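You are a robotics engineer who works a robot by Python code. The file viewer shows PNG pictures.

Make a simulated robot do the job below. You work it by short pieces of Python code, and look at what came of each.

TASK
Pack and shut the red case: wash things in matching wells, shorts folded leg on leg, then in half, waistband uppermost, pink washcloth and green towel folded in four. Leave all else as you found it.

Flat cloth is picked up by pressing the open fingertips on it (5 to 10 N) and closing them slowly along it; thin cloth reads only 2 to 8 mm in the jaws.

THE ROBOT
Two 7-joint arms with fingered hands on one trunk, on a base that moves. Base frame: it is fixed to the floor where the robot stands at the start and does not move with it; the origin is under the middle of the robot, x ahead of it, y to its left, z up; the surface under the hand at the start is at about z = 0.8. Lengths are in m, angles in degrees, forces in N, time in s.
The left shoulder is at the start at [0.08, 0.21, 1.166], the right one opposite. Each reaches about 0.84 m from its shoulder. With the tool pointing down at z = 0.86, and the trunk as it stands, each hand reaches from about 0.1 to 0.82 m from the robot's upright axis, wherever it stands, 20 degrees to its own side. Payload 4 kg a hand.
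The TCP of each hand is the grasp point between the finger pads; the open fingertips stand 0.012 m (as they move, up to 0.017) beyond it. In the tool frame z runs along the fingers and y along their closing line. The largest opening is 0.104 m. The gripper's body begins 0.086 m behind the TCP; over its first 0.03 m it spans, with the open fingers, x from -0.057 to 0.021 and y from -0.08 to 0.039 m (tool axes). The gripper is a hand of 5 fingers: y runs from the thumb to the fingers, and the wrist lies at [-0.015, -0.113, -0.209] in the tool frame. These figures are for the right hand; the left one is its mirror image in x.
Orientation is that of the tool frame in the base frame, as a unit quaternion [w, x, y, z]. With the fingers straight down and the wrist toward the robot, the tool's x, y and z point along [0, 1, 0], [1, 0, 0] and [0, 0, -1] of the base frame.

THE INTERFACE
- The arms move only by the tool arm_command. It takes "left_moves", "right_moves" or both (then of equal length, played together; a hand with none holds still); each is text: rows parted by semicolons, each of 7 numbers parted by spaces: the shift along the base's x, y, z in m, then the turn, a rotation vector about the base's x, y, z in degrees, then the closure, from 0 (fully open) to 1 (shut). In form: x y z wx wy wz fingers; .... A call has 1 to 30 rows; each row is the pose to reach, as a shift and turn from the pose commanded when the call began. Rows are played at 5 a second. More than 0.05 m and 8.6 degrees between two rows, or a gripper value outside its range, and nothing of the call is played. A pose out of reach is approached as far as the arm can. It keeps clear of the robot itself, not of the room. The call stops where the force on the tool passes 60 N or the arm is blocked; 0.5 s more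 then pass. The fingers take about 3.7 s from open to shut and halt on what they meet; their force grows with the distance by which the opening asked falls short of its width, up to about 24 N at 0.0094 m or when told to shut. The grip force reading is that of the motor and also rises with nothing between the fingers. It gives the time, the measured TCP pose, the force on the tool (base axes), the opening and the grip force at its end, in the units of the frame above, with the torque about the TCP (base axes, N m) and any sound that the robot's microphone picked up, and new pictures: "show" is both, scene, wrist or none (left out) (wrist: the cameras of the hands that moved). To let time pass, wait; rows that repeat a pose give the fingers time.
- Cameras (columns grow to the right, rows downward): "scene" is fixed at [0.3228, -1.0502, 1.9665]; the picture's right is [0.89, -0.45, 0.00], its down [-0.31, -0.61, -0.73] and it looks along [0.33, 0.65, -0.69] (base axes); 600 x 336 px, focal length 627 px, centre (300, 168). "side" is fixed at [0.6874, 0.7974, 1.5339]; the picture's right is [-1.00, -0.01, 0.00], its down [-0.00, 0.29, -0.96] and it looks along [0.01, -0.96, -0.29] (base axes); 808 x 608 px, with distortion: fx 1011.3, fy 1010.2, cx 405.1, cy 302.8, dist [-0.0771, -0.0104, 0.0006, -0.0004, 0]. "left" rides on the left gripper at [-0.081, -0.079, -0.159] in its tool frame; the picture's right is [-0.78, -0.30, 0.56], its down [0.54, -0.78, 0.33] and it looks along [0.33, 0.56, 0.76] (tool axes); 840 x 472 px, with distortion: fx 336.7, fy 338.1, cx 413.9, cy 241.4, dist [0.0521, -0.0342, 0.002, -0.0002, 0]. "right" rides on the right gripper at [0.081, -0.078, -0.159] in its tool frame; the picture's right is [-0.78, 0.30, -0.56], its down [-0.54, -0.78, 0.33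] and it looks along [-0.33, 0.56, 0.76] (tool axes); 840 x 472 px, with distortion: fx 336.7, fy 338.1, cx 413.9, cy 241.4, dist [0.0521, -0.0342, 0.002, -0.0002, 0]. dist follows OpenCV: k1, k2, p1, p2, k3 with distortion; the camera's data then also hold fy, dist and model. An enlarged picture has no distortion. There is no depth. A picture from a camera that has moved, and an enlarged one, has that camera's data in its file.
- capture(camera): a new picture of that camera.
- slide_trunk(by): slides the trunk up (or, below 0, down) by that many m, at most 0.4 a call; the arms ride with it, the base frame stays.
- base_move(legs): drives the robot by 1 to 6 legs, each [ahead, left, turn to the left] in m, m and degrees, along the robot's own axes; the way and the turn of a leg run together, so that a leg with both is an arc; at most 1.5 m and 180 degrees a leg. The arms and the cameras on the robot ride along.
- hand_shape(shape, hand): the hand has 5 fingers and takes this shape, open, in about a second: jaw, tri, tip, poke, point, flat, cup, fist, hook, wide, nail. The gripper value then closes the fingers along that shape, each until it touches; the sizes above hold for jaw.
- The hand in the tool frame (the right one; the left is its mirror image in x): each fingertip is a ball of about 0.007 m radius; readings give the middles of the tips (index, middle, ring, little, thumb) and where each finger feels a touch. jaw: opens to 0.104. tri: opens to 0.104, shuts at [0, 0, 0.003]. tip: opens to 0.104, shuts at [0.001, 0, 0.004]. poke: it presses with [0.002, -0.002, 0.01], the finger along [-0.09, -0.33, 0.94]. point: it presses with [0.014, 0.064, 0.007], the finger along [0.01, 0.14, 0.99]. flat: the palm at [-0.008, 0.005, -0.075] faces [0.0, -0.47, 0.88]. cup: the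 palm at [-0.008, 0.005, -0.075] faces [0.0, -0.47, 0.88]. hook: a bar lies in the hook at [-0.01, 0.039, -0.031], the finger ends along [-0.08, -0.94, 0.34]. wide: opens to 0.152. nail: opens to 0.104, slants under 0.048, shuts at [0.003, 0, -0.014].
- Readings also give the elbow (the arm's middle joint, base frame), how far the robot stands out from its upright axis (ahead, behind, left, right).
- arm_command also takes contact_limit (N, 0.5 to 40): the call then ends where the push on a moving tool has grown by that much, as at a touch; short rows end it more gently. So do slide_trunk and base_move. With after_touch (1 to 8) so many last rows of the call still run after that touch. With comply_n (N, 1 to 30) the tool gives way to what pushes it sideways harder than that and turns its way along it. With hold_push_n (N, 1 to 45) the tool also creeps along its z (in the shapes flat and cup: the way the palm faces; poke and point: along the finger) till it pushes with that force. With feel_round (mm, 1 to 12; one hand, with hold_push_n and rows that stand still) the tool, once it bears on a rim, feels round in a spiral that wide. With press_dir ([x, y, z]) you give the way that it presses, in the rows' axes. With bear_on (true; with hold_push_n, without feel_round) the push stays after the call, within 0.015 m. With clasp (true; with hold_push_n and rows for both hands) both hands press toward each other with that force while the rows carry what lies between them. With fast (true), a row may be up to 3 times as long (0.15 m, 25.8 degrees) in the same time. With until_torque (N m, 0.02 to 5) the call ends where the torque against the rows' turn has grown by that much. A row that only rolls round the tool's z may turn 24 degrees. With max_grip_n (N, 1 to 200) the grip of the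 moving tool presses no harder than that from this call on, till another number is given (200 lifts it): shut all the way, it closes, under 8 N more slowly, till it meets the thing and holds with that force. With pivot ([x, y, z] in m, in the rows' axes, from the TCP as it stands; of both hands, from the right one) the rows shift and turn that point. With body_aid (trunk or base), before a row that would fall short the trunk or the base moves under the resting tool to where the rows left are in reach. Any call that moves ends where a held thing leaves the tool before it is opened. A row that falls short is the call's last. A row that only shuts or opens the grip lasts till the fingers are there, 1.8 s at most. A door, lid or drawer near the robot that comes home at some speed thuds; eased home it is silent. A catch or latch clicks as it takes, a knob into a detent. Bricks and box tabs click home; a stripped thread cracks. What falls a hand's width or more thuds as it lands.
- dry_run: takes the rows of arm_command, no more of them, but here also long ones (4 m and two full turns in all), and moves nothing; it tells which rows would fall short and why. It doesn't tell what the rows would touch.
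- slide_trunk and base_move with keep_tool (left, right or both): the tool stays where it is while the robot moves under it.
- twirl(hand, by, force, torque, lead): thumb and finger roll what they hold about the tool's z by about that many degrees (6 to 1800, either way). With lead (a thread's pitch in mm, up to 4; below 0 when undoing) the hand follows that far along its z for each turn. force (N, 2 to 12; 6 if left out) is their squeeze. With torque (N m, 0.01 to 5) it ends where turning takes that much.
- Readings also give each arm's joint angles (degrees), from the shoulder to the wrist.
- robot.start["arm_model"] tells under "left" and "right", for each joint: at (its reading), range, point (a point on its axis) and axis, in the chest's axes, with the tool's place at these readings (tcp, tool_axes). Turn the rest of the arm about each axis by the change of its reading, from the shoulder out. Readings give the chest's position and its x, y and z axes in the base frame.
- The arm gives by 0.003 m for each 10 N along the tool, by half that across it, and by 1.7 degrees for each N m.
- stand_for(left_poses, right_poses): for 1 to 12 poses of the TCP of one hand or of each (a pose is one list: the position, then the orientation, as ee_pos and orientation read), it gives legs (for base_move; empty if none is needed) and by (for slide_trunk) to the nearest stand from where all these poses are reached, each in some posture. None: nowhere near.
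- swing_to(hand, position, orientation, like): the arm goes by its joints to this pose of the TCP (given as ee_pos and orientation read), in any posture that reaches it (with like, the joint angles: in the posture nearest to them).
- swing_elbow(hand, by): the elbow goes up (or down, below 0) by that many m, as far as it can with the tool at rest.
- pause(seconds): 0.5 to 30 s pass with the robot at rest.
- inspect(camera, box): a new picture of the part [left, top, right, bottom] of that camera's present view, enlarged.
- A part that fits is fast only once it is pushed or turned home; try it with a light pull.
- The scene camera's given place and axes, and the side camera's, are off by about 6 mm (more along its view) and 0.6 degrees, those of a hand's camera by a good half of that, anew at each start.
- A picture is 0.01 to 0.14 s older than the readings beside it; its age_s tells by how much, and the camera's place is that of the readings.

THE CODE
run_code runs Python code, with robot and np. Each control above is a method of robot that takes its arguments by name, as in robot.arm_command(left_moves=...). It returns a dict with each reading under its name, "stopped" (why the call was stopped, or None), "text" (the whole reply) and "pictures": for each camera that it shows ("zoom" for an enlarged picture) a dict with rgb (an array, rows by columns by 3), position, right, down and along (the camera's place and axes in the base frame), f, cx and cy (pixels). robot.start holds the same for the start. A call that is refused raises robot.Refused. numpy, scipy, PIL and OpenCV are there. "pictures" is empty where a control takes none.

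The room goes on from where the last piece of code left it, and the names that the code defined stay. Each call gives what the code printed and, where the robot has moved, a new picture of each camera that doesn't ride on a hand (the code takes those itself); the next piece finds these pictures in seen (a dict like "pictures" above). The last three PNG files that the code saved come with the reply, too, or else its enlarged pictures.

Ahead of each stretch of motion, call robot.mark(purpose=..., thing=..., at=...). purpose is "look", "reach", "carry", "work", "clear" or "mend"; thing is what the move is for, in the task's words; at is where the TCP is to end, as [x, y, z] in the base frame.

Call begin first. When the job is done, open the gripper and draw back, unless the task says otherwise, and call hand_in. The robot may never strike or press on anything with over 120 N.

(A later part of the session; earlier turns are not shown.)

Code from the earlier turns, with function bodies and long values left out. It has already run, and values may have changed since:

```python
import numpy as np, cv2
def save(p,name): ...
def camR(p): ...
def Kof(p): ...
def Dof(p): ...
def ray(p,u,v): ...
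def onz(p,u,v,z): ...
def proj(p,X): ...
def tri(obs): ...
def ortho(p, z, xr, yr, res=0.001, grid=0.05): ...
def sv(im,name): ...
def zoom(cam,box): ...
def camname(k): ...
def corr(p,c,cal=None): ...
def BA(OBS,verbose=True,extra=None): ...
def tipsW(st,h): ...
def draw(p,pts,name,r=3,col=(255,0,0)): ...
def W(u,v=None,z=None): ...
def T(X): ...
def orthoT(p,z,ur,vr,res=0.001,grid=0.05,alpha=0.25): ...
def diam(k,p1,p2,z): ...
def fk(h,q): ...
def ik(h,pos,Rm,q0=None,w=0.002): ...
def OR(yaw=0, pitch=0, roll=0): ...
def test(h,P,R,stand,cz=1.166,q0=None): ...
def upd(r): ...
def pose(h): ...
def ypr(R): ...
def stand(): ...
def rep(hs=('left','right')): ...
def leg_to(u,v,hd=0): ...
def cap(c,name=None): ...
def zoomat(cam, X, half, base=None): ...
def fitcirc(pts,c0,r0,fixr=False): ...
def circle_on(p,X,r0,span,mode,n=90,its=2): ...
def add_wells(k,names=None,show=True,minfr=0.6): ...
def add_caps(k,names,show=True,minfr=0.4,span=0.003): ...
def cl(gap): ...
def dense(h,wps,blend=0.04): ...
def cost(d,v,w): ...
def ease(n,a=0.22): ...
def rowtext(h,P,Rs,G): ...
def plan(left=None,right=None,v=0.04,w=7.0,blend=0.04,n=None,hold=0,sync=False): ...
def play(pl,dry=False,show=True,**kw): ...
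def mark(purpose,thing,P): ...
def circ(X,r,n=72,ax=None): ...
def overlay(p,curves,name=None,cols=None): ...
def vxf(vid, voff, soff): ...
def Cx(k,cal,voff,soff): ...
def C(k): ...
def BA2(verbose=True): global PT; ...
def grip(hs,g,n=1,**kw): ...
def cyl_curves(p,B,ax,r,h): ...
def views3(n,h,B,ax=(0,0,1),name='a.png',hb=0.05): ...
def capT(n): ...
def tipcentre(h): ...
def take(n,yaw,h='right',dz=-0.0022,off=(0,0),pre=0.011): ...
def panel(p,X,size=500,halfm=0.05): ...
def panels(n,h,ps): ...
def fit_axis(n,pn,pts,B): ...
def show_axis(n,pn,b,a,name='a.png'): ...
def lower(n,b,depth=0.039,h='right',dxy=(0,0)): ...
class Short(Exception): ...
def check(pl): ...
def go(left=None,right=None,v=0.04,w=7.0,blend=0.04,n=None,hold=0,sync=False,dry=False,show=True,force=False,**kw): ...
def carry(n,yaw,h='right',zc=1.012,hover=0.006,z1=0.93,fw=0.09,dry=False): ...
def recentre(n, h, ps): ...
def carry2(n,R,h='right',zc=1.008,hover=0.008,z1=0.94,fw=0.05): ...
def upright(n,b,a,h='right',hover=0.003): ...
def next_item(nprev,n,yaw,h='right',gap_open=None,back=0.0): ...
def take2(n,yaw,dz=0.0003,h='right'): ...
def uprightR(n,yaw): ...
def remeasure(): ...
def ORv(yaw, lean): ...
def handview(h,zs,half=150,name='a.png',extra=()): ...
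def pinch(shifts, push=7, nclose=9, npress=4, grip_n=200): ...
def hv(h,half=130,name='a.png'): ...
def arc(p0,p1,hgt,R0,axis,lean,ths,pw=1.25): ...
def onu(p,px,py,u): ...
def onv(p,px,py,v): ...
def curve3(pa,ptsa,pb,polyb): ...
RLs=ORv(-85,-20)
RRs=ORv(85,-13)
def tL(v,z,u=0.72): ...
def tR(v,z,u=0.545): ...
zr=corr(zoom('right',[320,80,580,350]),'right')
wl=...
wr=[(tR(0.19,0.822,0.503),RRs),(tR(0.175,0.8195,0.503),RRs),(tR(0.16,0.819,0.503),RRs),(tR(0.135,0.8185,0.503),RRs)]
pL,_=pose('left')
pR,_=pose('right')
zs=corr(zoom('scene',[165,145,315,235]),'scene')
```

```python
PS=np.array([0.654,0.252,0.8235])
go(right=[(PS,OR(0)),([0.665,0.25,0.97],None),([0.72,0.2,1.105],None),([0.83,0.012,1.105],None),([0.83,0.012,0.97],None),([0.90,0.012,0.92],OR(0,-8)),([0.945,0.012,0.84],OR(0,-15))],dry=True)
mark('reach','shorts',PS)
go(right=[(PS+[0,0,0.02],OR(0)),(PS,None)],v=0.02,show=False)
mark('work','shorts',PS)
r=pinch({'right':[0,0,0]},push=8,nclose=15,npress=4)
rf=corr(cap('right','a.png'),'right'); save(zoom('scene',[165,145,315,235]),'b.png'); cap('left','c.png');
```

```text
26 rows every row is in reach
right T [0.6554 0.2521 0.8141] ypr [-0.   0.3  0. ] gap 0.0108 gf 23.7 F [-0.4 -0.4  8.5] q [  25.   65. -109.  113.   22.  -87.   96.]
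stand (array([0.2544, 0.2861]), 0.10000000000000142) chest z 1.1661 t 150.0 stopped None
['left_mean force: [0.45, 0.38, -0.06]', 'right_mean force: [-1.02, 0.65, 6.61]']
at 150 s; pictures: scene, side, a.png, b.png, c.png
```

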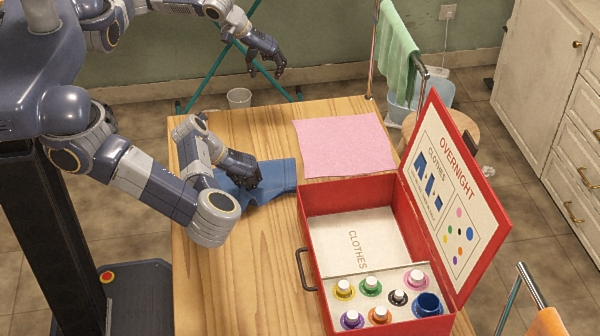

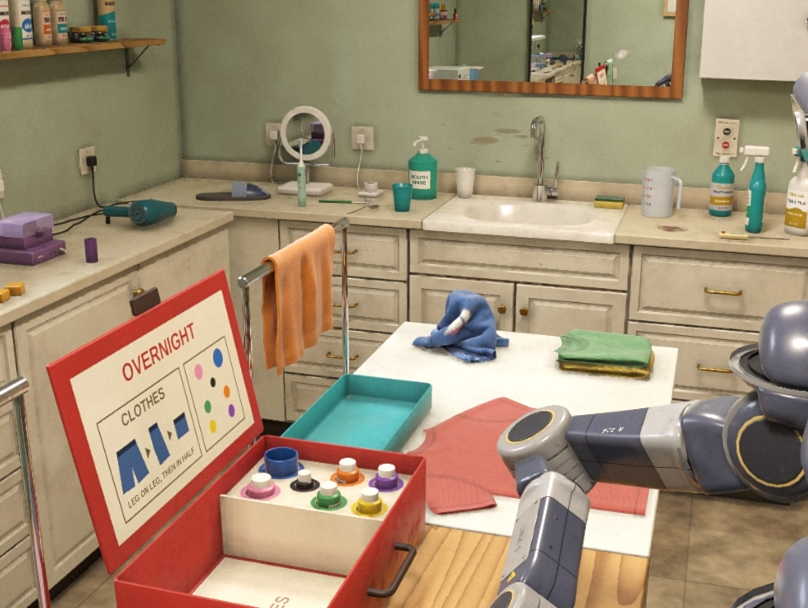

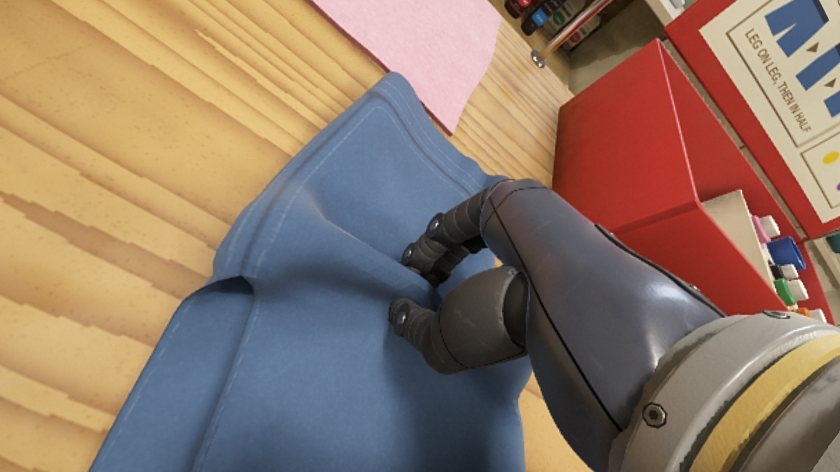

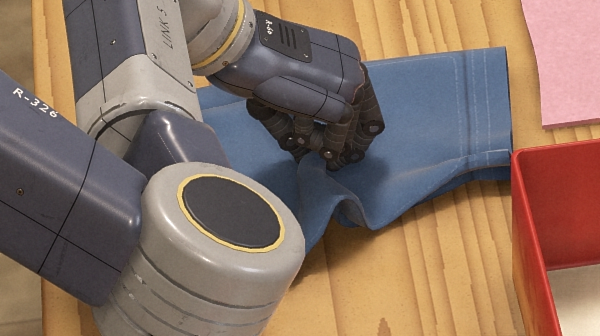

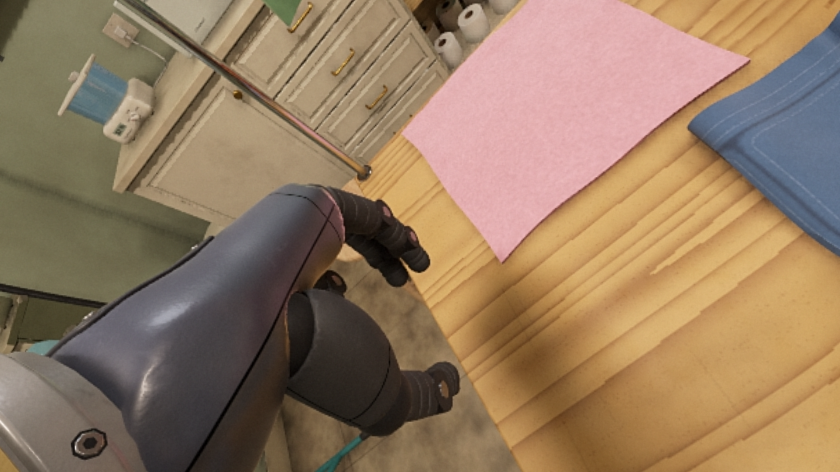

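```python
mark('work','shorts',[0.66,0.252,1.02])
go(right=[([0.66,0.252,1.02],OR(0))],v=0.022)
rf=corr(cap('right','a.png'),'right'); save(zoom('scene',[165,110,315,235]),'b.png'); save(zoom('side',[380,400,680,608]),'c.png');
```

```text
right err mm [-1.4  0.1 -4.2]
right T [0.6586 0.2521 1.0158] ypr [-0.  -0.2 -0.1] gap 0.0064 gf 23.7 F [-3.   0.8 -3.1] q [  21.   95.  -78.  118.   63. -101.   92.]
stand (array([0.2544, 0.2861]), 0.10000000000000142) chest z 1.1665 t 152.9 stopped None
at 154 s; pictures: scene, side, a.png, b.png, c.png
```

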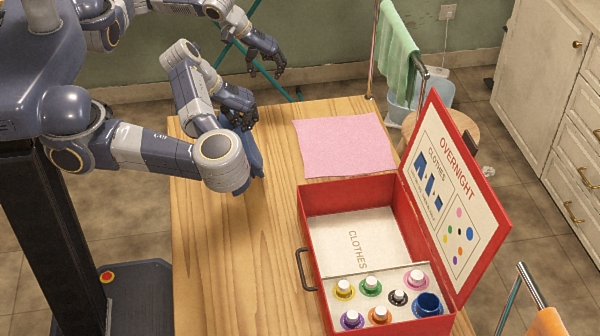

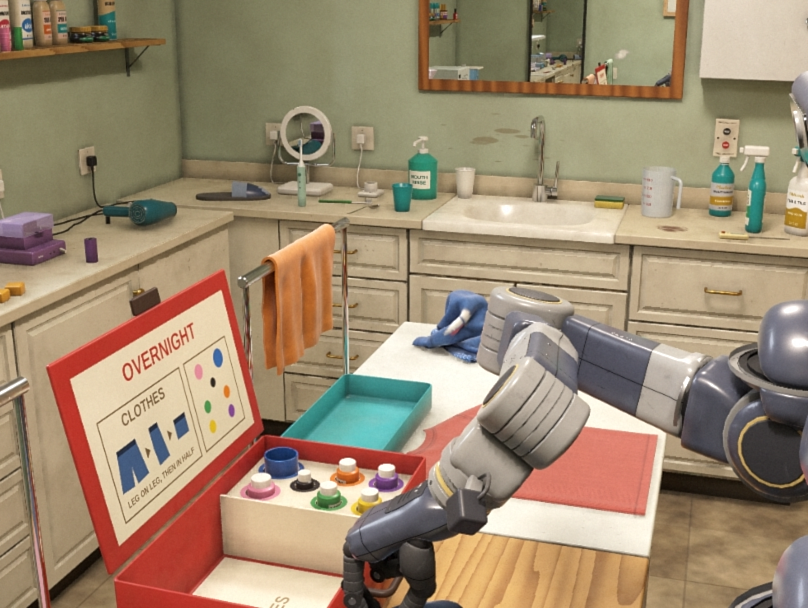

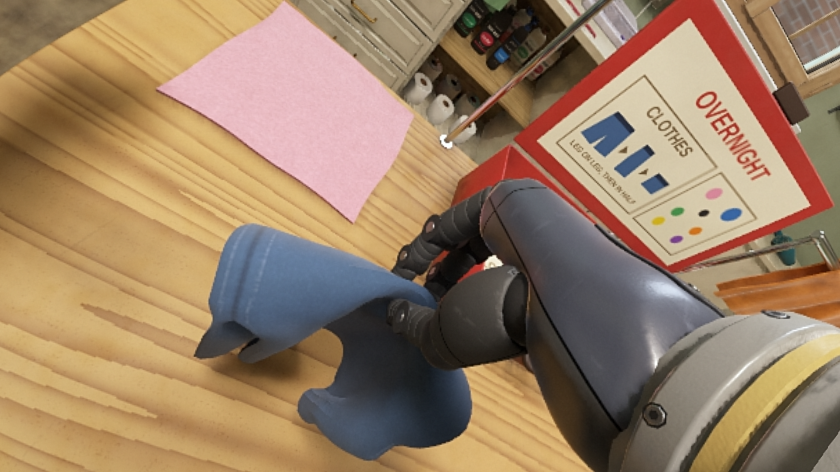

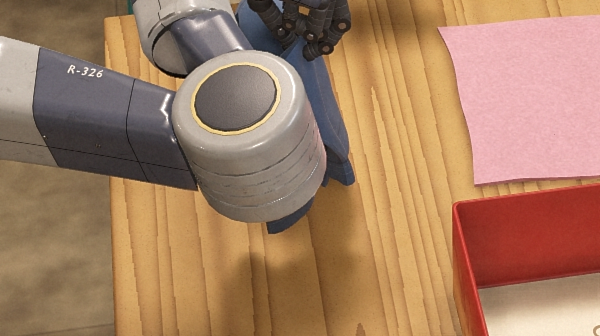

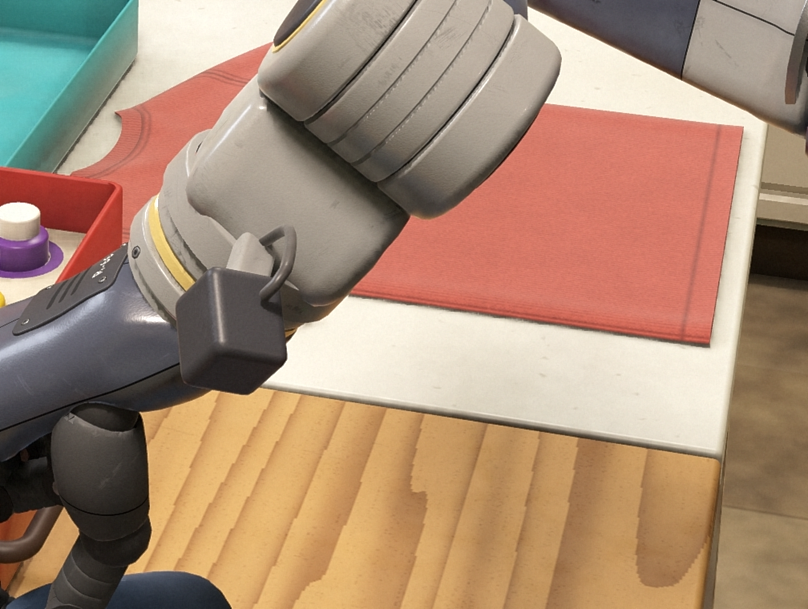

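```python
zr=corr(zoom('right',[170,190,520,472]),'right'); save(zr,'a.png'); lf=corr(cap('left','b.png'),'left'); zs=corr(zoom('scene',[190,90,300,210]),'scene'); save(zs,'c.png')
for n,q in [('waist fold corner',(240,228)),('waist side corner',(197,355)),('second',(243,358)),('hem a',(303,405)),('hem b',(368,458)),('hem c',(455,435))]:
    print(n,[np.round(T(onz(rf,*q,z)),3).tolist() for z in(0.83,0.87,0.91,0.95)])
```

```text
waist fold corner [[0.725, 0.361, 0.83], [0.708, 0.358, 0.87], [0.691, 0.355, 0.91], [0.674, 0.352, 0.95]]
waist side corner [[0.611, 0.327, 0.83], [0.607, 0.328, 0.87], [0.603, 0.329, 0.91], [0.6, 0.33, 0.95]]
second [[0.622, 0.295, 0.83], [0.617, 0.299, 0.87], [0.612, 0.304, 0.91], [0.607, 0.308, 0.95]]
hem a [[0.607, 0.227, 0.83], [0.604, 0.239, 0.87], [0.601, 0.251, 0.91], [0.597, 0.264, 0.95]]
hem b [[0.588, 0.144, 0.83], [0.587, 0.166, 0.87], [0.586, 0.188, 0.91], [0.585, 0.21, 0.95]]
hem c [[0.64, 0.045, 0.83], [0.633, 0.079, 0.87], [0.626, 0.112, 0.91], [0.619, 0.145, 0.95]]
at 157 s; pictures: a.png, b.png, c.png
```

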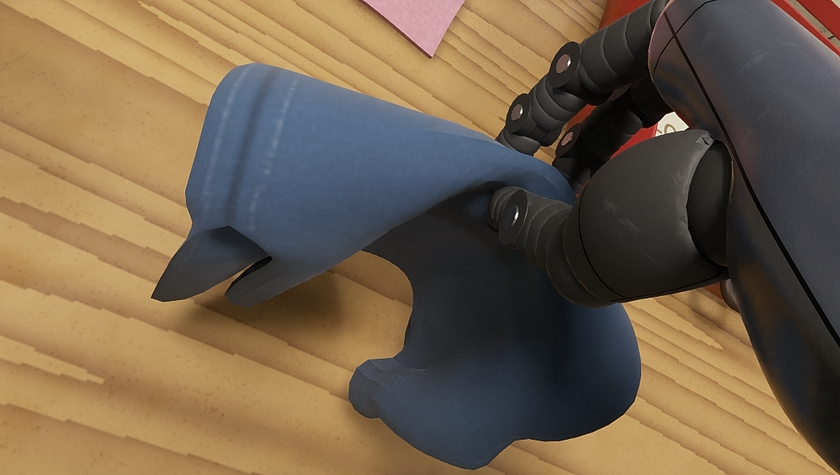

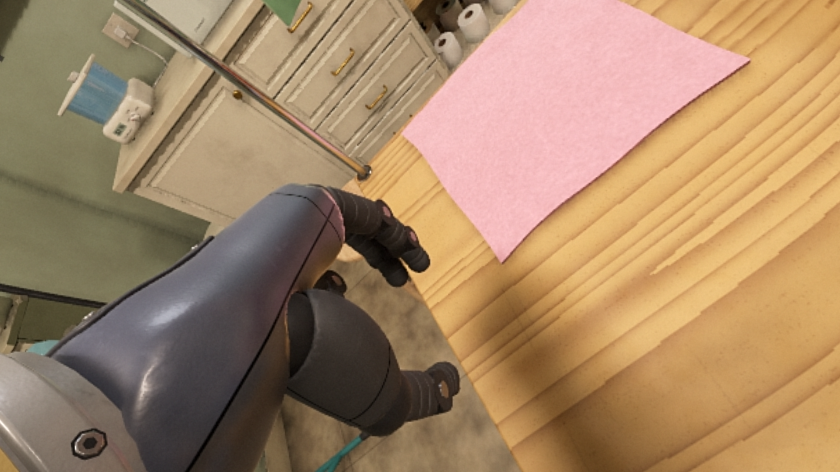

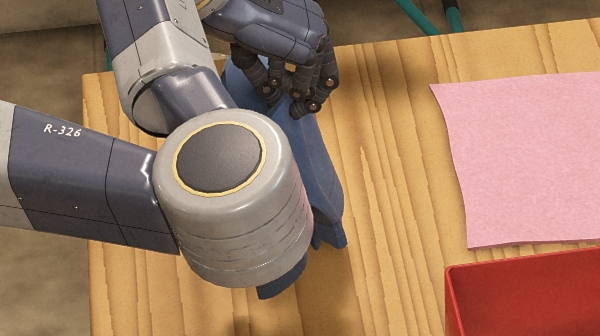

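```python
mark('mend','shorts',[0.70,0.46,0.93])
go(left=[([0.72,0.47,0.93],OR(-85,30),cl(0.06))])
lf=corr(cap('left','a.png'),'left'); zl=corr(zoom('left',[400,60,840,400]),'left'); save(zl,'b.png'); rf=corr(cap('right','c.png'),'right')
```

```text
left err mm [ 0.3 -0.4  0.1]
left T [0.7203 0.4696 0.9301] ypr [-85.1  29.9   0.2] gap 0.0576 gf 0.1 F [ 0.   0.2 -0.7] q [ 65.  57. -73.  80. 119. -82. -77.]
stand (array([0.2544, 0.2861]), 0.10000000000000142) chest z 1.1657 t 160.1 stopped None
at 160 s; pictures: scene, side, a.png, b.png, c.png
```

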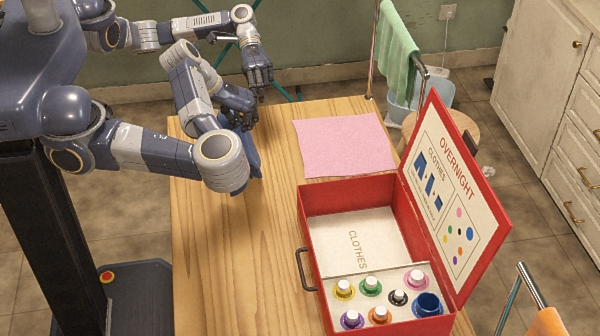

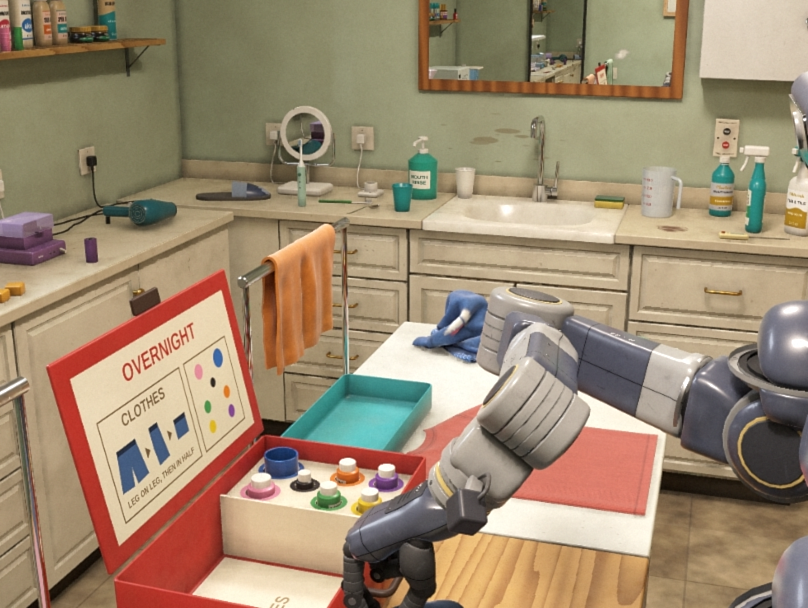

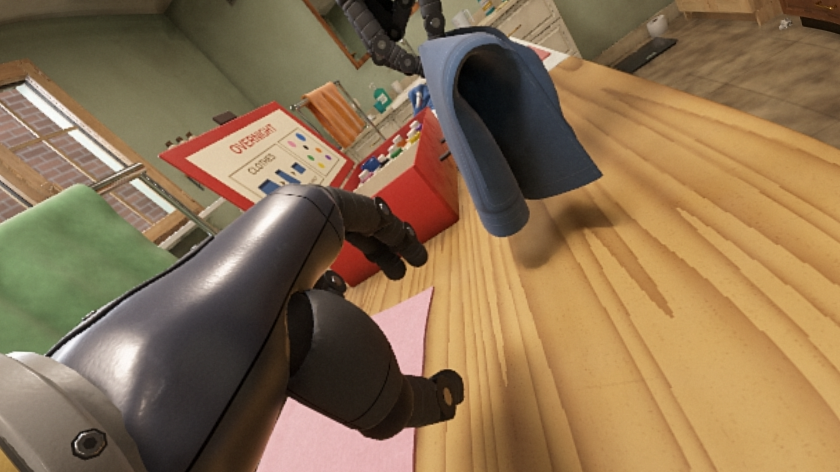

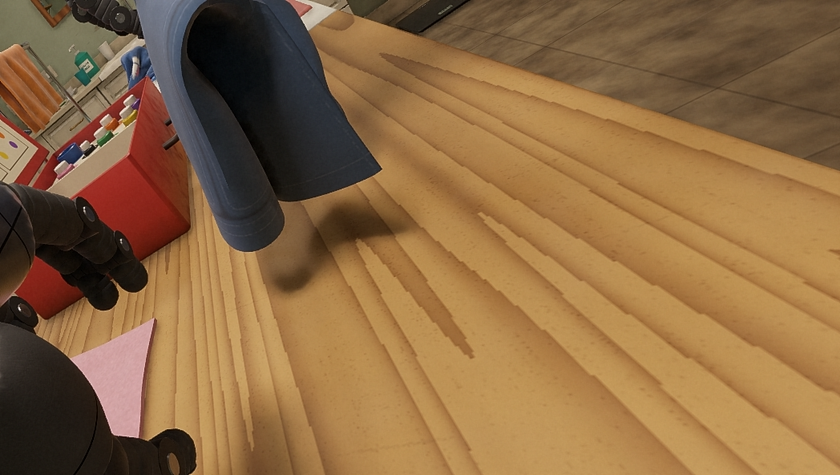

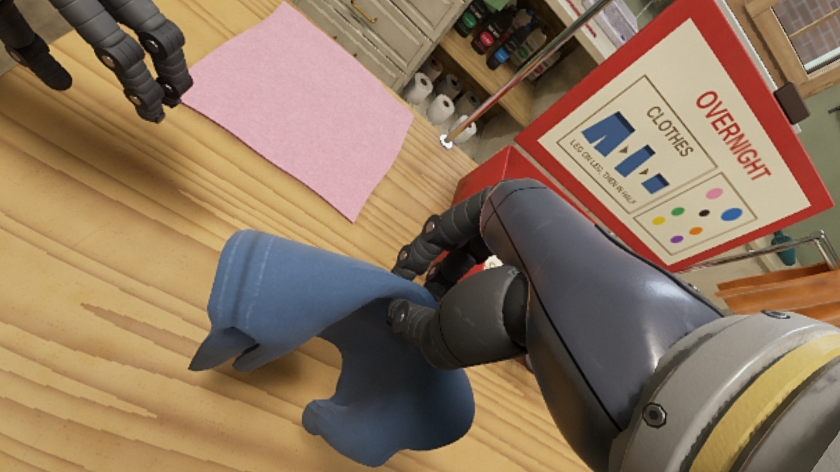

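```python
zl=corr(zoom('left',[390,10,640,250]),'left'); save(zl,'a.png'); zs=corr(zoom('scene',[190,90,300,210]),'scene'); save(zs,'c.png')
for n,o in [('inseam hem corner',[(lf,602,176),(rf,189,368)]),('U top',[(lf,455,38),(rf,240,230)])]:
    X,e=tri(o); print(n,T(X),e)
print(T(lf['position']))
for q in [(503,237),(528,215),(485,225),(528,200)]: print(q,[np.round(onv(lf,*q,v),3).tolist() for v in(0.33,0.28,0.22)])
for q in [(345,247),(315,245),(260,297),(305,265)]: print(q,[np.round(T(onz(zs,*q,z)),3).tolist() for z in(0.84,0.87,0.9)])
```

```text
inseam hem corner [0.5969 0.3277 0.8655] [0.0008, 0.0008]
U top [0.6372 0.3455 1.0204] [0.006, 0.006]
[0.6269 0.5982 1.0296]
(503, 237) [[0.688, 0.33, 0.862], [0.7, 0.28, 0.831], [0.713, 0.22, 0.794]]
(528, 215) [[0.659, 0.33, 0.869], [0.665, 0.28, 0.84], [0.672, 0.22, 0.804]]
(485, 225) [[0.694, 0.33, 0.883], [0.707, 0.28, 0.855], [0.722, 0.22, 0.823]]
(528, 200) [[0.652, 0.33, 0.882], [0.657, 0.28, 0.855], [0.662, 0.22, 0.822]]
(345, 247) [[0.701, 0.244, 0.84], [0.698, 0.213, 0.87], [0.696, 0.183, 0.9]]
(315, 245) [[0.674, 0.252, 0.84], [0.672, 0.221, 0.87], [0.671, 0.19, 0.9]]
(260, 297) [[0.618, 0.194, 0.84], [0.618, 0.165, 0.87], [0.617, 0.135, 0.9]]
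(305, 265) [[0.662, 0.227, 0.84], [0.661, 0.197, 0.87], [0.659, 0.167, 0.9]]
at 160 s; pictures: a.png, c.png
```

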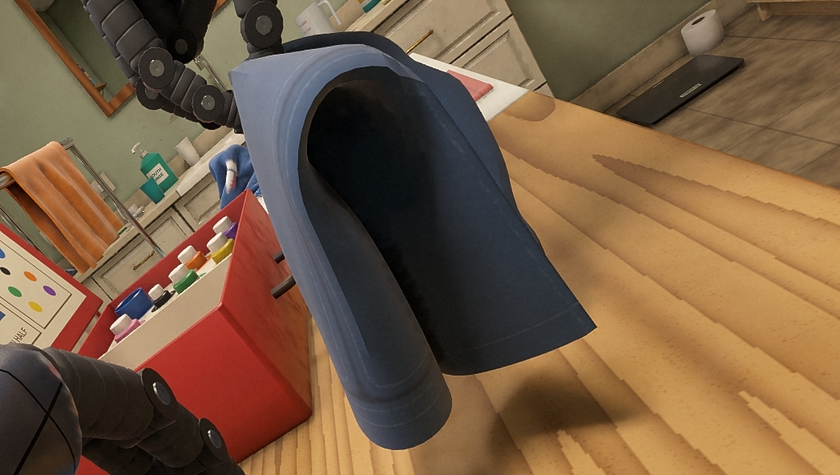

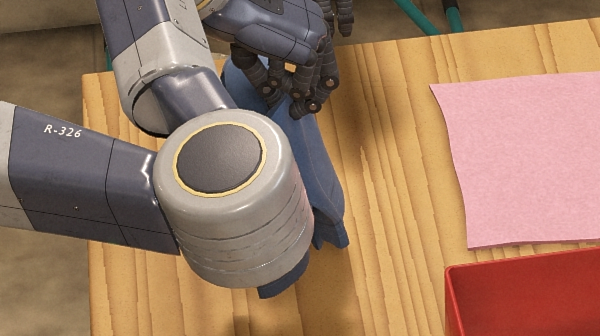

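```python
for P,R in [((0.882,0.245,1.025),OR(90)),((0.882,0.06,0.955),OR(90,10)),((0.882,-0.04,0.84),OR(90,10))]: test('right',P,R,(0.29,0.16),1.166,[20,80,-80,50,90,-60,-30])
wl=[([0.69,0.54,0.98],OR(-45,5),cl(0.05))]; wr=[([0.74,0.29,1.03],OR(35)),([0.846,0.37,1.028],OR(90))]
mark('carry','shorts',[0.882,-0.04,0.84])
go(left=wl,right=wr,v=0.025,w=5)
r=upd(robot.base_move(legs=[leg_to(0.29,0.16)])); rep()
rf=corr(cap('right','a.png'),'right'); lf=corr(cap('left','b.png'),'left'); zs=corr(zoom('scene',[250,70,420,220]),'scene'); save(zs,'c.png')
```

```text
right [0.882 0.245 1.025] q [ -4.  89. -61.  33.  94. -83. -54.] err 0.000 0.0 elbow [ 0.67 -0.04  1.15] wrist [0.9  0.13 1.23]
right [0.882 0.06  0.955] q [ 25.  75. -63.  48. 105. -85. -72.] err 0.000 0.0 elbow [ 0.62 -0.19  1.08] wrist [ 0.9  -0.09  1.14]
right [ 0.882 -0.04   0.84 ] q [ 29.  67. -62.  32. 102. -87. -95.] err 0.000 0.0 elbow [ 0.6  -0.2   1.04] wrist [ 0.9  -0.19  1.03]
left err mm [-0.5  0.8 -0.8]
right err mm [ 0.6 -0.4 -0.2]
left T [0.6895 0.5408 0.9792] ypr [-45.1   5.1  -0.3] gap 0.0512 gf 0.1 F [ 0.3 -0.3  0.2] q [ 82.  76. -76. 110.  95. -68. -21.]
right T [0.8466 0.3696 1.0278] ypr [90.2 -0.4  0.1] gap 0.0044 gf 23.9 F [-1.8  0.3 -2.5] q [ -4.  90. -64.  34.  98. -82. -53.]
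stand (array([0.2544, 0.2861]), 0.10000000000000142) chest z 1.1657 t 165.6 stopped None
left T [0.7248 0.4112 0.9798] ypr [-45.2   5.   -0.2] gap 0.0512 gf 0.1 F [0.7 0.9 1.5] q [ 82.  76. -76. 110.  95. -68. -21.]
right T [0.8811 0.2391 1.0282] ypr [90.1 -0.2  0.1] gap 0.0044 gf 23.9 F [-1.   0.8 -2.4] q [ -4.  90. -64.  34.  98. -82. -53.]
stand (array([0.2862, 0.1575]), -0.5) chest z 1.1657 t 167.4 stopped None
at 168 s; pictures: scene, side, a.png, b.png, c.png
```

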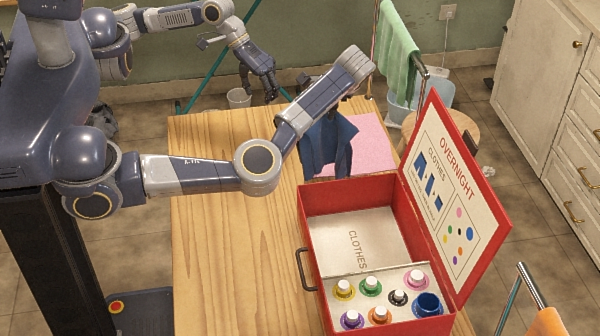

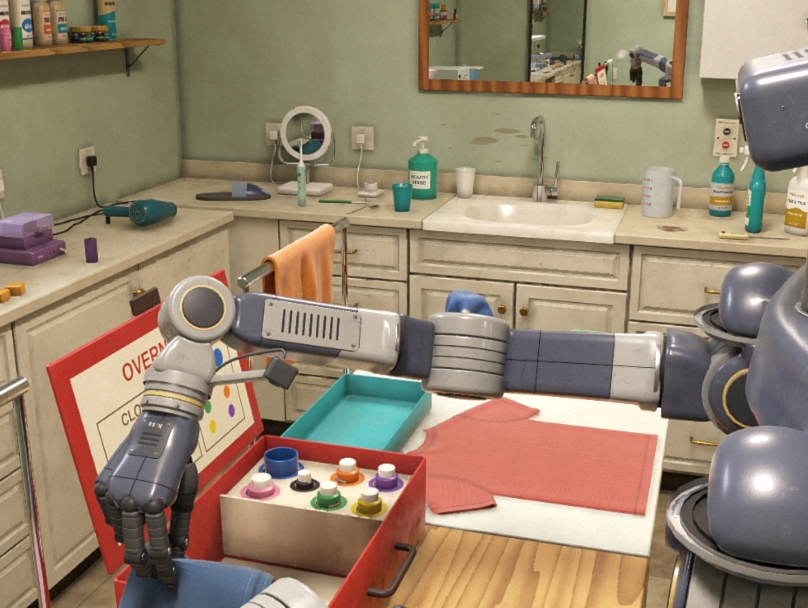

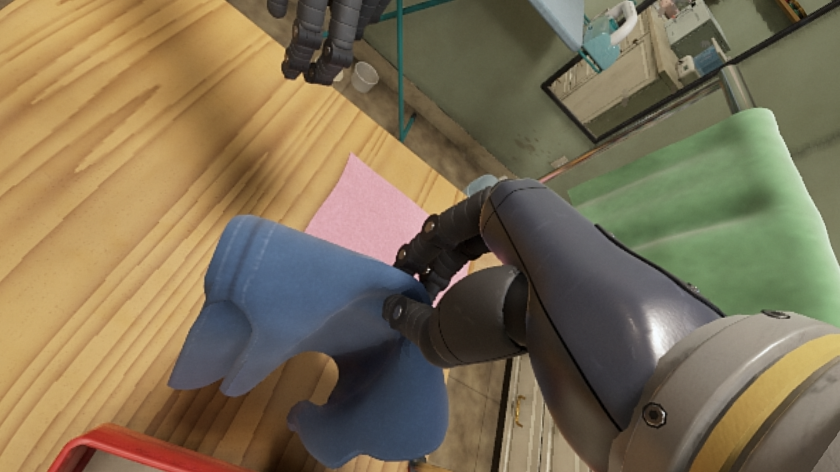

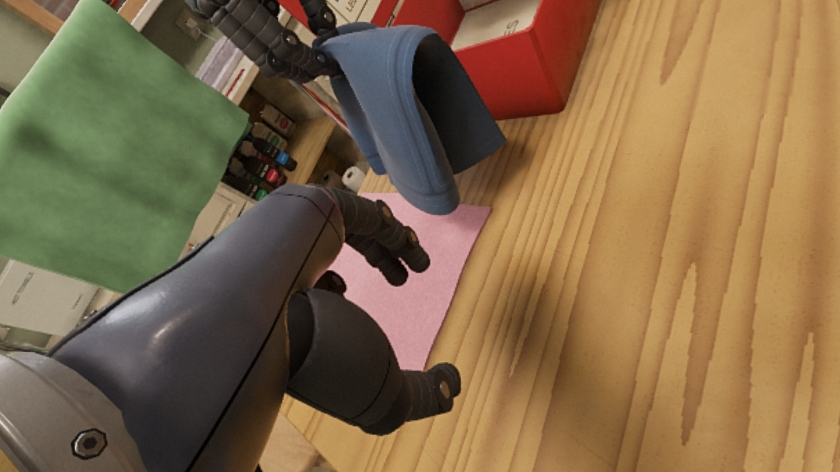

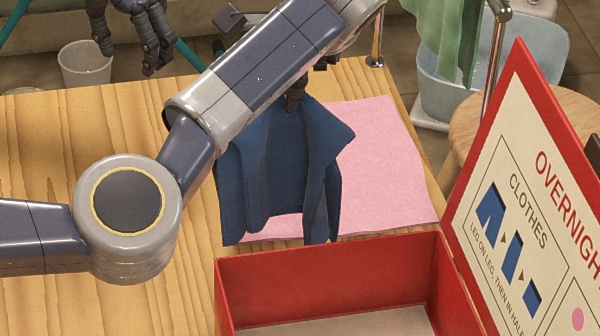

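```python
zs=corr(zoom('scene',[285,100,385,190]),'scene'); save(zs,'a.png'); zr=corr(zoom('right',[150,260,480,472]),'right'); save(zr,'b.png')
for q in [(170,385),(228,393),(300,352),(335,365),(295,405),(290,425),(335,465),(440,440)]:
    o,d=ray(rf,*q); print(q,[ (np.round(T(onz(rf,*q,z)),3).tolist(),np.round(proj(zs,onz(rf,*q,z))[0]).tolist()) for z in(0.85,0.88,0.93)])
```

```text
(170, 385) [([0.801, 0.166, 0.85], [187.0, 343.0]), ([0.801, 0.166, 0.88], [186.0, 311.0]), ([0.801, 0.165, 0.93], [186.0, 257.0])]
(228, 393) [([0.841, 0.176, 0.85], [243.0, 326.0]), ([0.838, 0.174, 0.88], [239.0, 296.0]), ([0.831, 0.172, 0.93], [231.0, 244.0])]
(300, 352) [([0.879, 0.227, 0.85], [282.0, 267.0]), ([0.872, 0.221, 0.88], [275.0, 242.0]), ([0.86, 0.211, 0.93], [263.0, 199.0])]
(335, 365) [([0.916, 0.23, 0.85], [334.0, 257.0]), ([0.906, 0.224, 0.88], [323.0, 233.0]), ([0.889, 0.214, 0.93], [304.0, 192.0])]
(295, 405) [([0.897, 0.186, 0.85], [320.0, 305.0]), ([0.888, 0.184, 0.88], [310.0, 277.0]), ([0.874, 0.18, 0.93], [293.0, 228.0])]
(290, 425) [([0.901, 0.171, 0.85], [330.0, 319.0]), ([0.892, 0.17, 0.88], [319.0, 290.0]), ([0.877, 0.169, 0.93], [301.0, 239.0])]
(335, 465) [([0.954, 0.156, 0.85], [413.0, 325.0]), ([0.941, 0.156, 0.88], [396.0, 295.0]), ([0.918, 0.157, 0.93], [366.0, 244.0])]
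(440, 440) [([1.062, 0.21, 0.85], [544.0, 252.0]), ([1.039, 0.205, 0.88], [518.0, 228.0]), ([1.0, 0.198, 0.93], [472.0, 187.0])]
at 173 s; pictures: a.png, b.png
```

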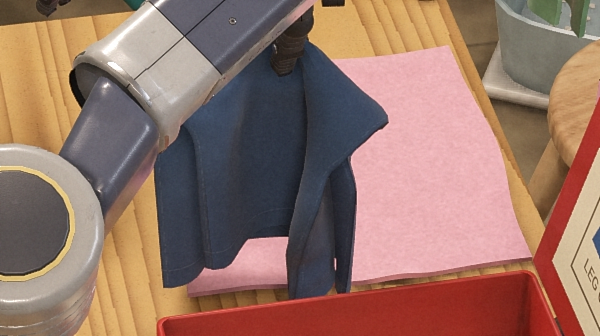

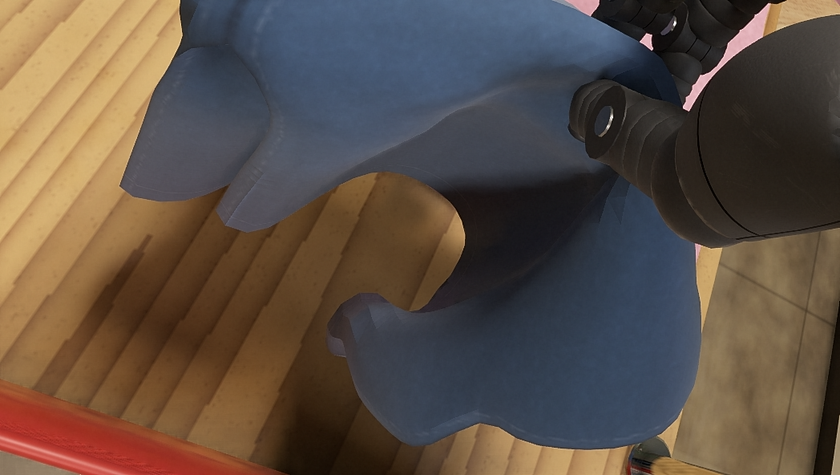

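```python
mark('mend','shorts',[0.66,0.25,0.84])
go(left=[([0.66,0.60,0.98],OR(-72,20))],right=[([0.79,0.42,1.02],OR(90)),([0.77,0.43,0.955],None)],v=0.03,w=5)
go(right=[([0.70,0.425,0.944],OR(90))],v=0.015)
rf=corr(cap('right','a.png'),'right'); lf=corr(cap('left','b.png'),'left'); zs=corr(zoom('scene',[200,60,340,190]),'scene'); save(zs,'c.png')
```

```text
left err mm [-0.7  1.3 -0.1]
right err mm [-1.1  1.6 -0.5]
left T [0.6593 0.6013 0.9799] ypr [-72.   20.2  -0. ] gap 0.0512 gf 0.1 F [-0.2 -0.7 -0.1] q [  90.   71.  -66.   67.  122. -106.  -85.]
right T [0.7689 0.4316 0.9545] ypr [90.1 -0.   0. ] gap 0.004 gf 24.4 F [-0.9  1.   0. ] q [-25.  84. -71.  37.  91. -65. -34.]
stand (array([0.2862, 0.1575]), -0.5) chest z 1.1662 t 175.2 stopped None
right err mm [ 0.9 -1.   0.6]
right T [0.7009 0.424  0.9446] ypr [90.1 -0.   0. ] gap 0.004 gf 23.8 F [-0.   1.8 -1.9] q [-18.  80. -76.  59.  85. -62. -17.]
stand (array([0.2862, 0.1575]), -0.5) chest z 1.1659 t 177.2 stopped None
at 178 s; pictures: scene, side, a.png, b.png, c.png
```

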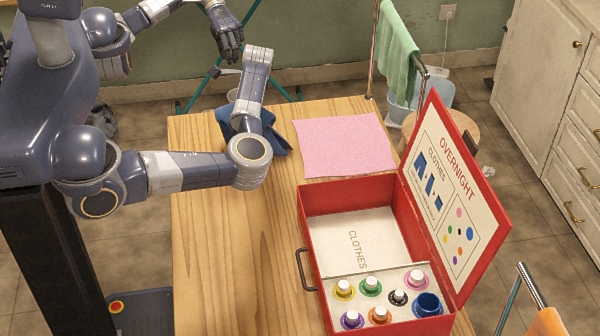

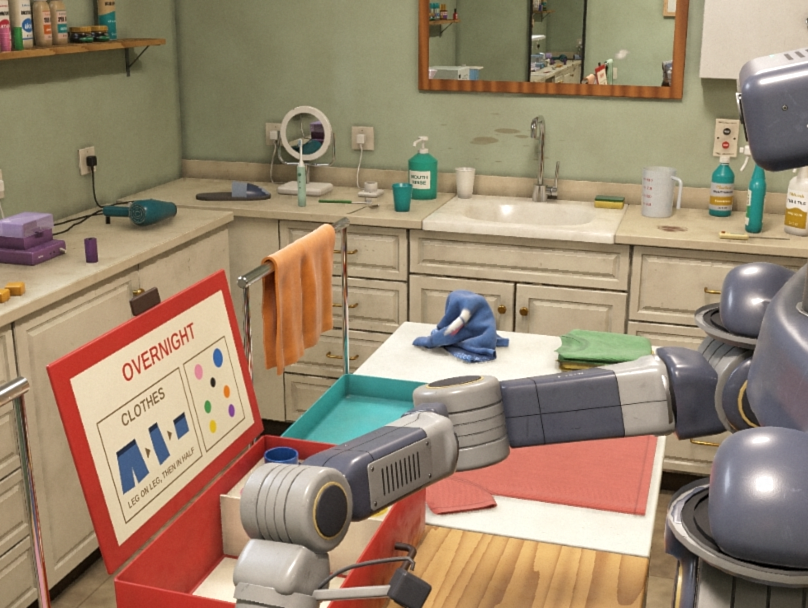

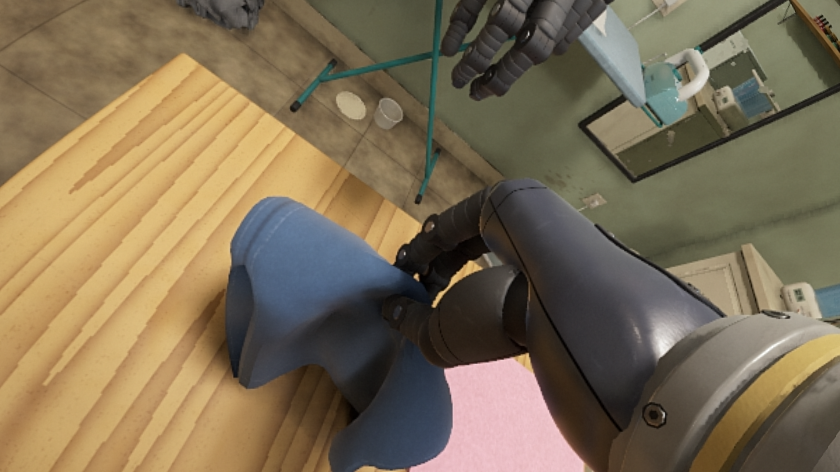

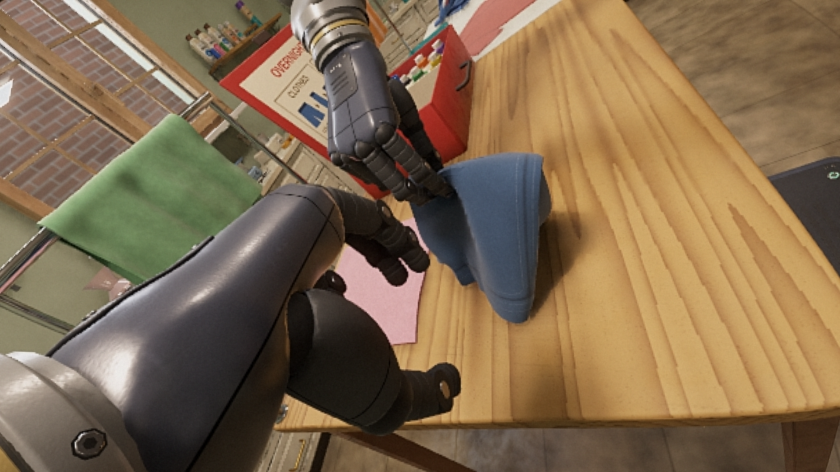

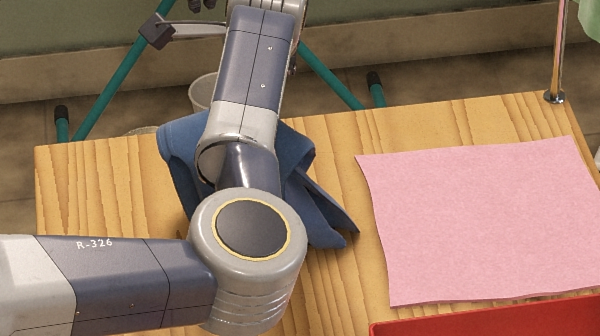

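```python
for q in [(345,246),(358,233),(315,247)]: print(q,T(onz(zs,*q,0.805)))
for q in [(240,385),(235,375),(310,365),(345,400),(355,420),(332,455)]: print(q,T(onz(rf,*q,0.805)))
for q in [(515,322),(465,285),(495,305)]: print(q,T(onz(lf,*q,0.805)))
save(zoom('right',[200,260,480,472]),'a.png'); save(zoom('left',[390,140,620,340]),'b.png'); save(zoom('scene',[250,95,310,175]),'c.png')
```

```text
(345, 246) [0.7872 0.3575 0.805 ]
(358, 233) [0.8043 0.3757 0.805 ]
(315, 247) [0.7554 0.3617 0.805 ]
(240, 385) [0.6615 0.366  0.805 ]
(235, 375) [0.6547 0.3706 0.805 ]
(310, 365) [0.7031 0.3982 0.805 ]
(345, 400) [0.7444 0.3853 0.805 ]
(355, 420) [0.7598 0.3748 0.805 ]
(332, 455) [0.7514 0.3464 0.805 ]
(515, 322) [0.6877 0.5069 0.805 ]
(465, 285) [0.7528 0.442  0.805 ]
(495, 305) [0.7106 0.4813 0.805 ]
at 178 s; pictures: a.png, b.png, c.png
```

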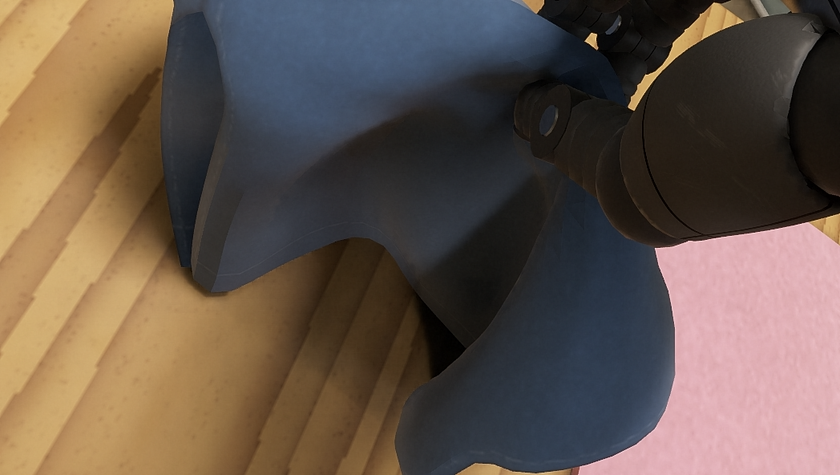

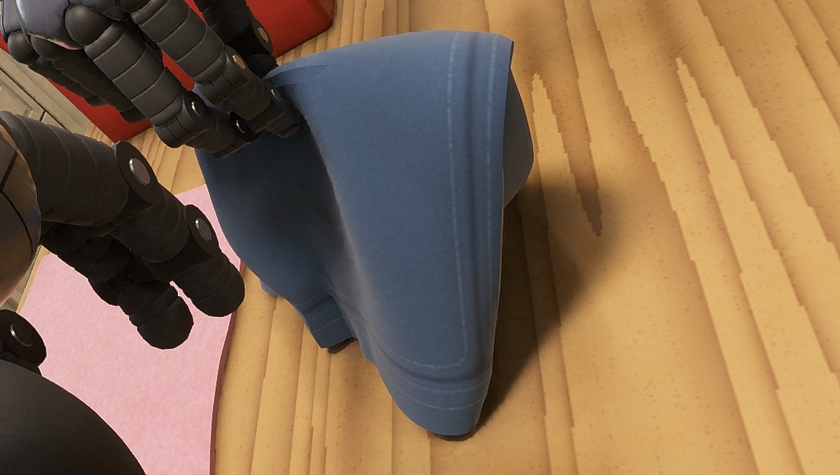

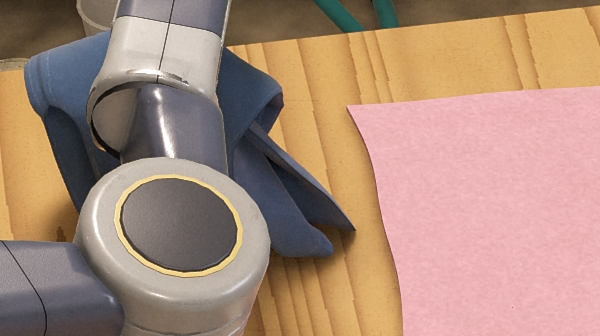

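```python
go(right=[([0.68,0.37,0.941],OR(90)),([0.665,0.29,0.922],OR(90,5))],v=0.018)
rf=corr(cap('right','a.png'),'right'); lf=corr(cap('left'),'left'); save(zoom('left',[390,60,640,300]),'b.png'); zs=corr(zoom('scene',[200,80,340,200]),'scene'); save(zs,'c.png')
```

```text
right err mm [-1.   0.7  0.5]
right T [0.664  0.2907 0.9225] ypr [89.9  4.6  0.1] gap 0.004 gf 24.3 F [-0.1  2.2 -1.1] q [ 12.  71. -81.  94.  80. -59. -13.]
stand (array([0.2862, 0.1575]), -0.5) chest z 1.1651 t 180.1 stopped None
at 180 s; pictures: scene, side, a.png, b.png, c.png
```

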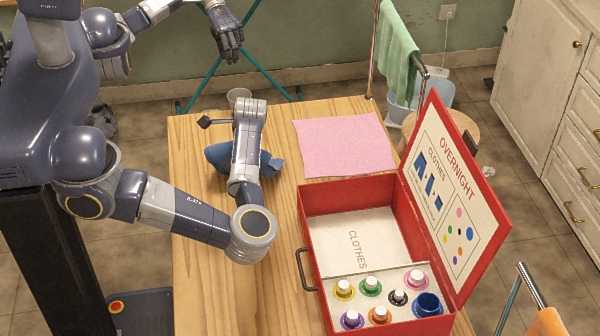

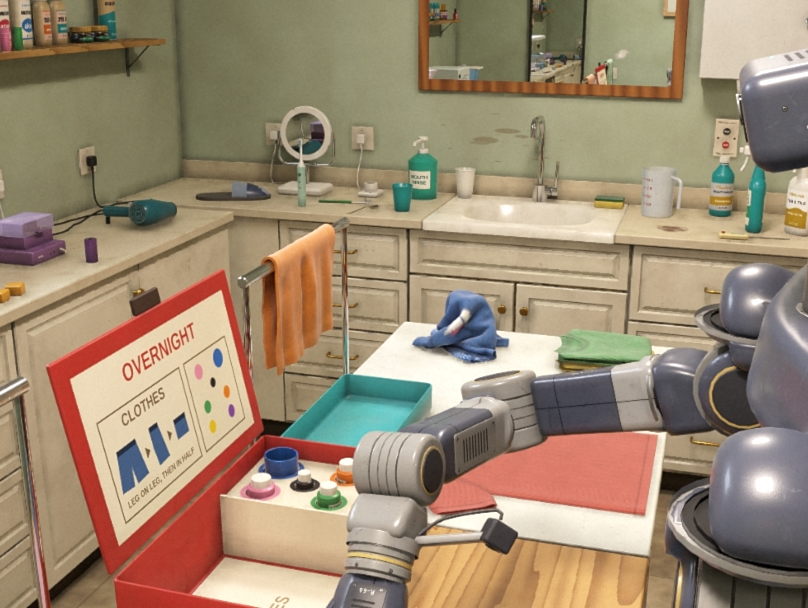

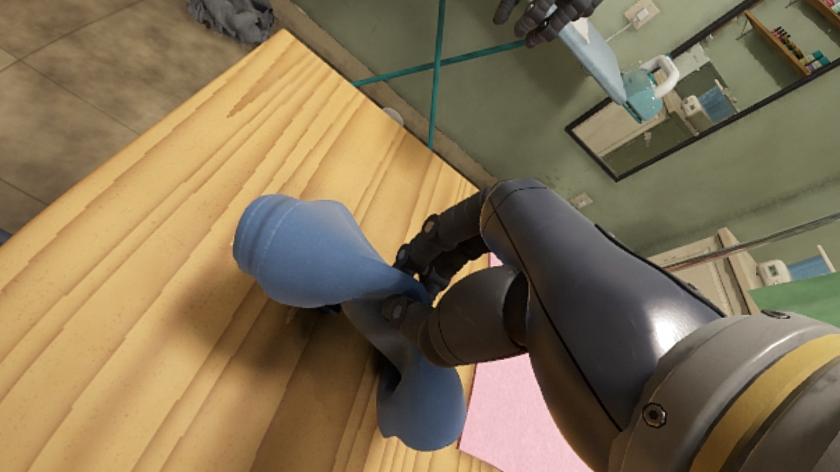

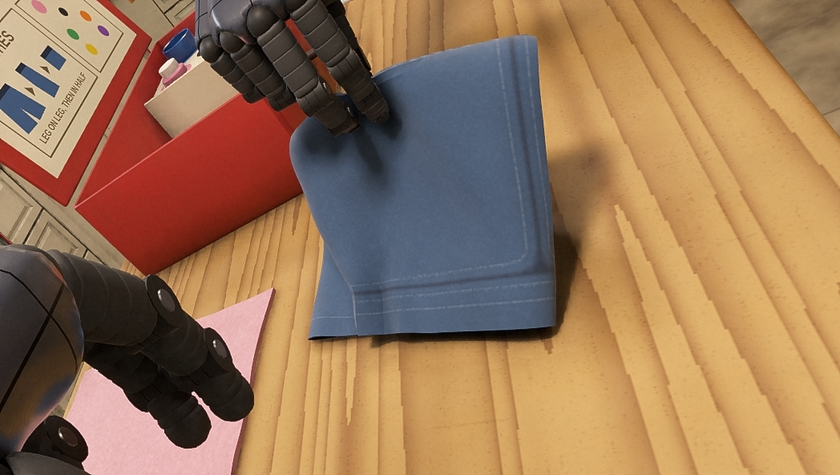

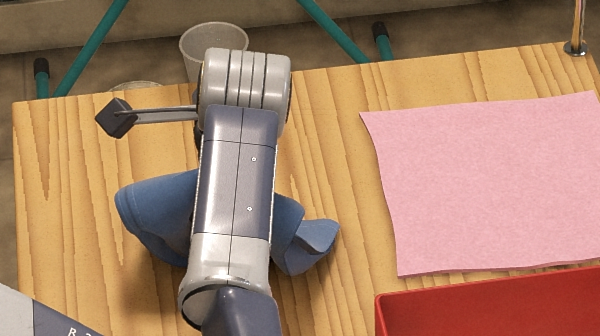

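```python
zr=corr(zoom('right',[270,280,500,470]),'right'); save(zr,'a.png'); zs=corr(zoom('scene',[245,135,305,190]),'scene'); save(zs,'b.png')
for q in [(385,436),(377,400),(400,378),(425,451),(466,410),(335,312),(305,308)]: print(q,[np.round(T(onz(rf,*q,z)),3).tolist() for z in(0.805,0.85,0.89)])
for q in [(430,449),(385,436)]: print([np.round(proj(zs,onz(rf,*q,z))[0]).tolist() for z in(0.805,0.83,0.85,0.87,0.89)])
```

```text
(385, 436) [[0.74, 0.246, 0.805], [0.714, 0.238, 0.85], [0.691, 0.231, 0.89]]
(377, 400) [[0.724, 0.267, 0.805], [0.701, 0.256, 0.85], [0.68, 0.246, 0.89]]
(400, 378) [[0.74, 0.292, 0.805], [0.714, 0.276, 0.85], [0.691, 0.263, 0.89]]
(425, 451) [[0.782, 0.248, 0.805], [0.749, 0.24, 0.85], [0.72, 0.232, 0.89]]
(466, 410) [[0.821, 0.294, 0.805], [0.781, 0.278, 0.85], [0.746, 0.264, 0.89]]
(335, 312) [[0.66, 0.316, 0.805], [0.647, 0.297, 0.85], [0.636, 0.279, 0.89]]
(305, 308) [[0.636, 0.307, 0.805], [0.627, 0.289, 0.85], [0.619, 0.273, 0.89]]
[[414.0, 287.0], [372.0, 259.0], [337.0, 235.0], [302.0, 212.0], [265.0, 187.0]]
[[309.0, 308.0], [275.0, 278.0], [247.0, 253.0], [219.0, 228.0], [189.0, 202.0]]
at 180 s; pictures: a.png, b.png
```

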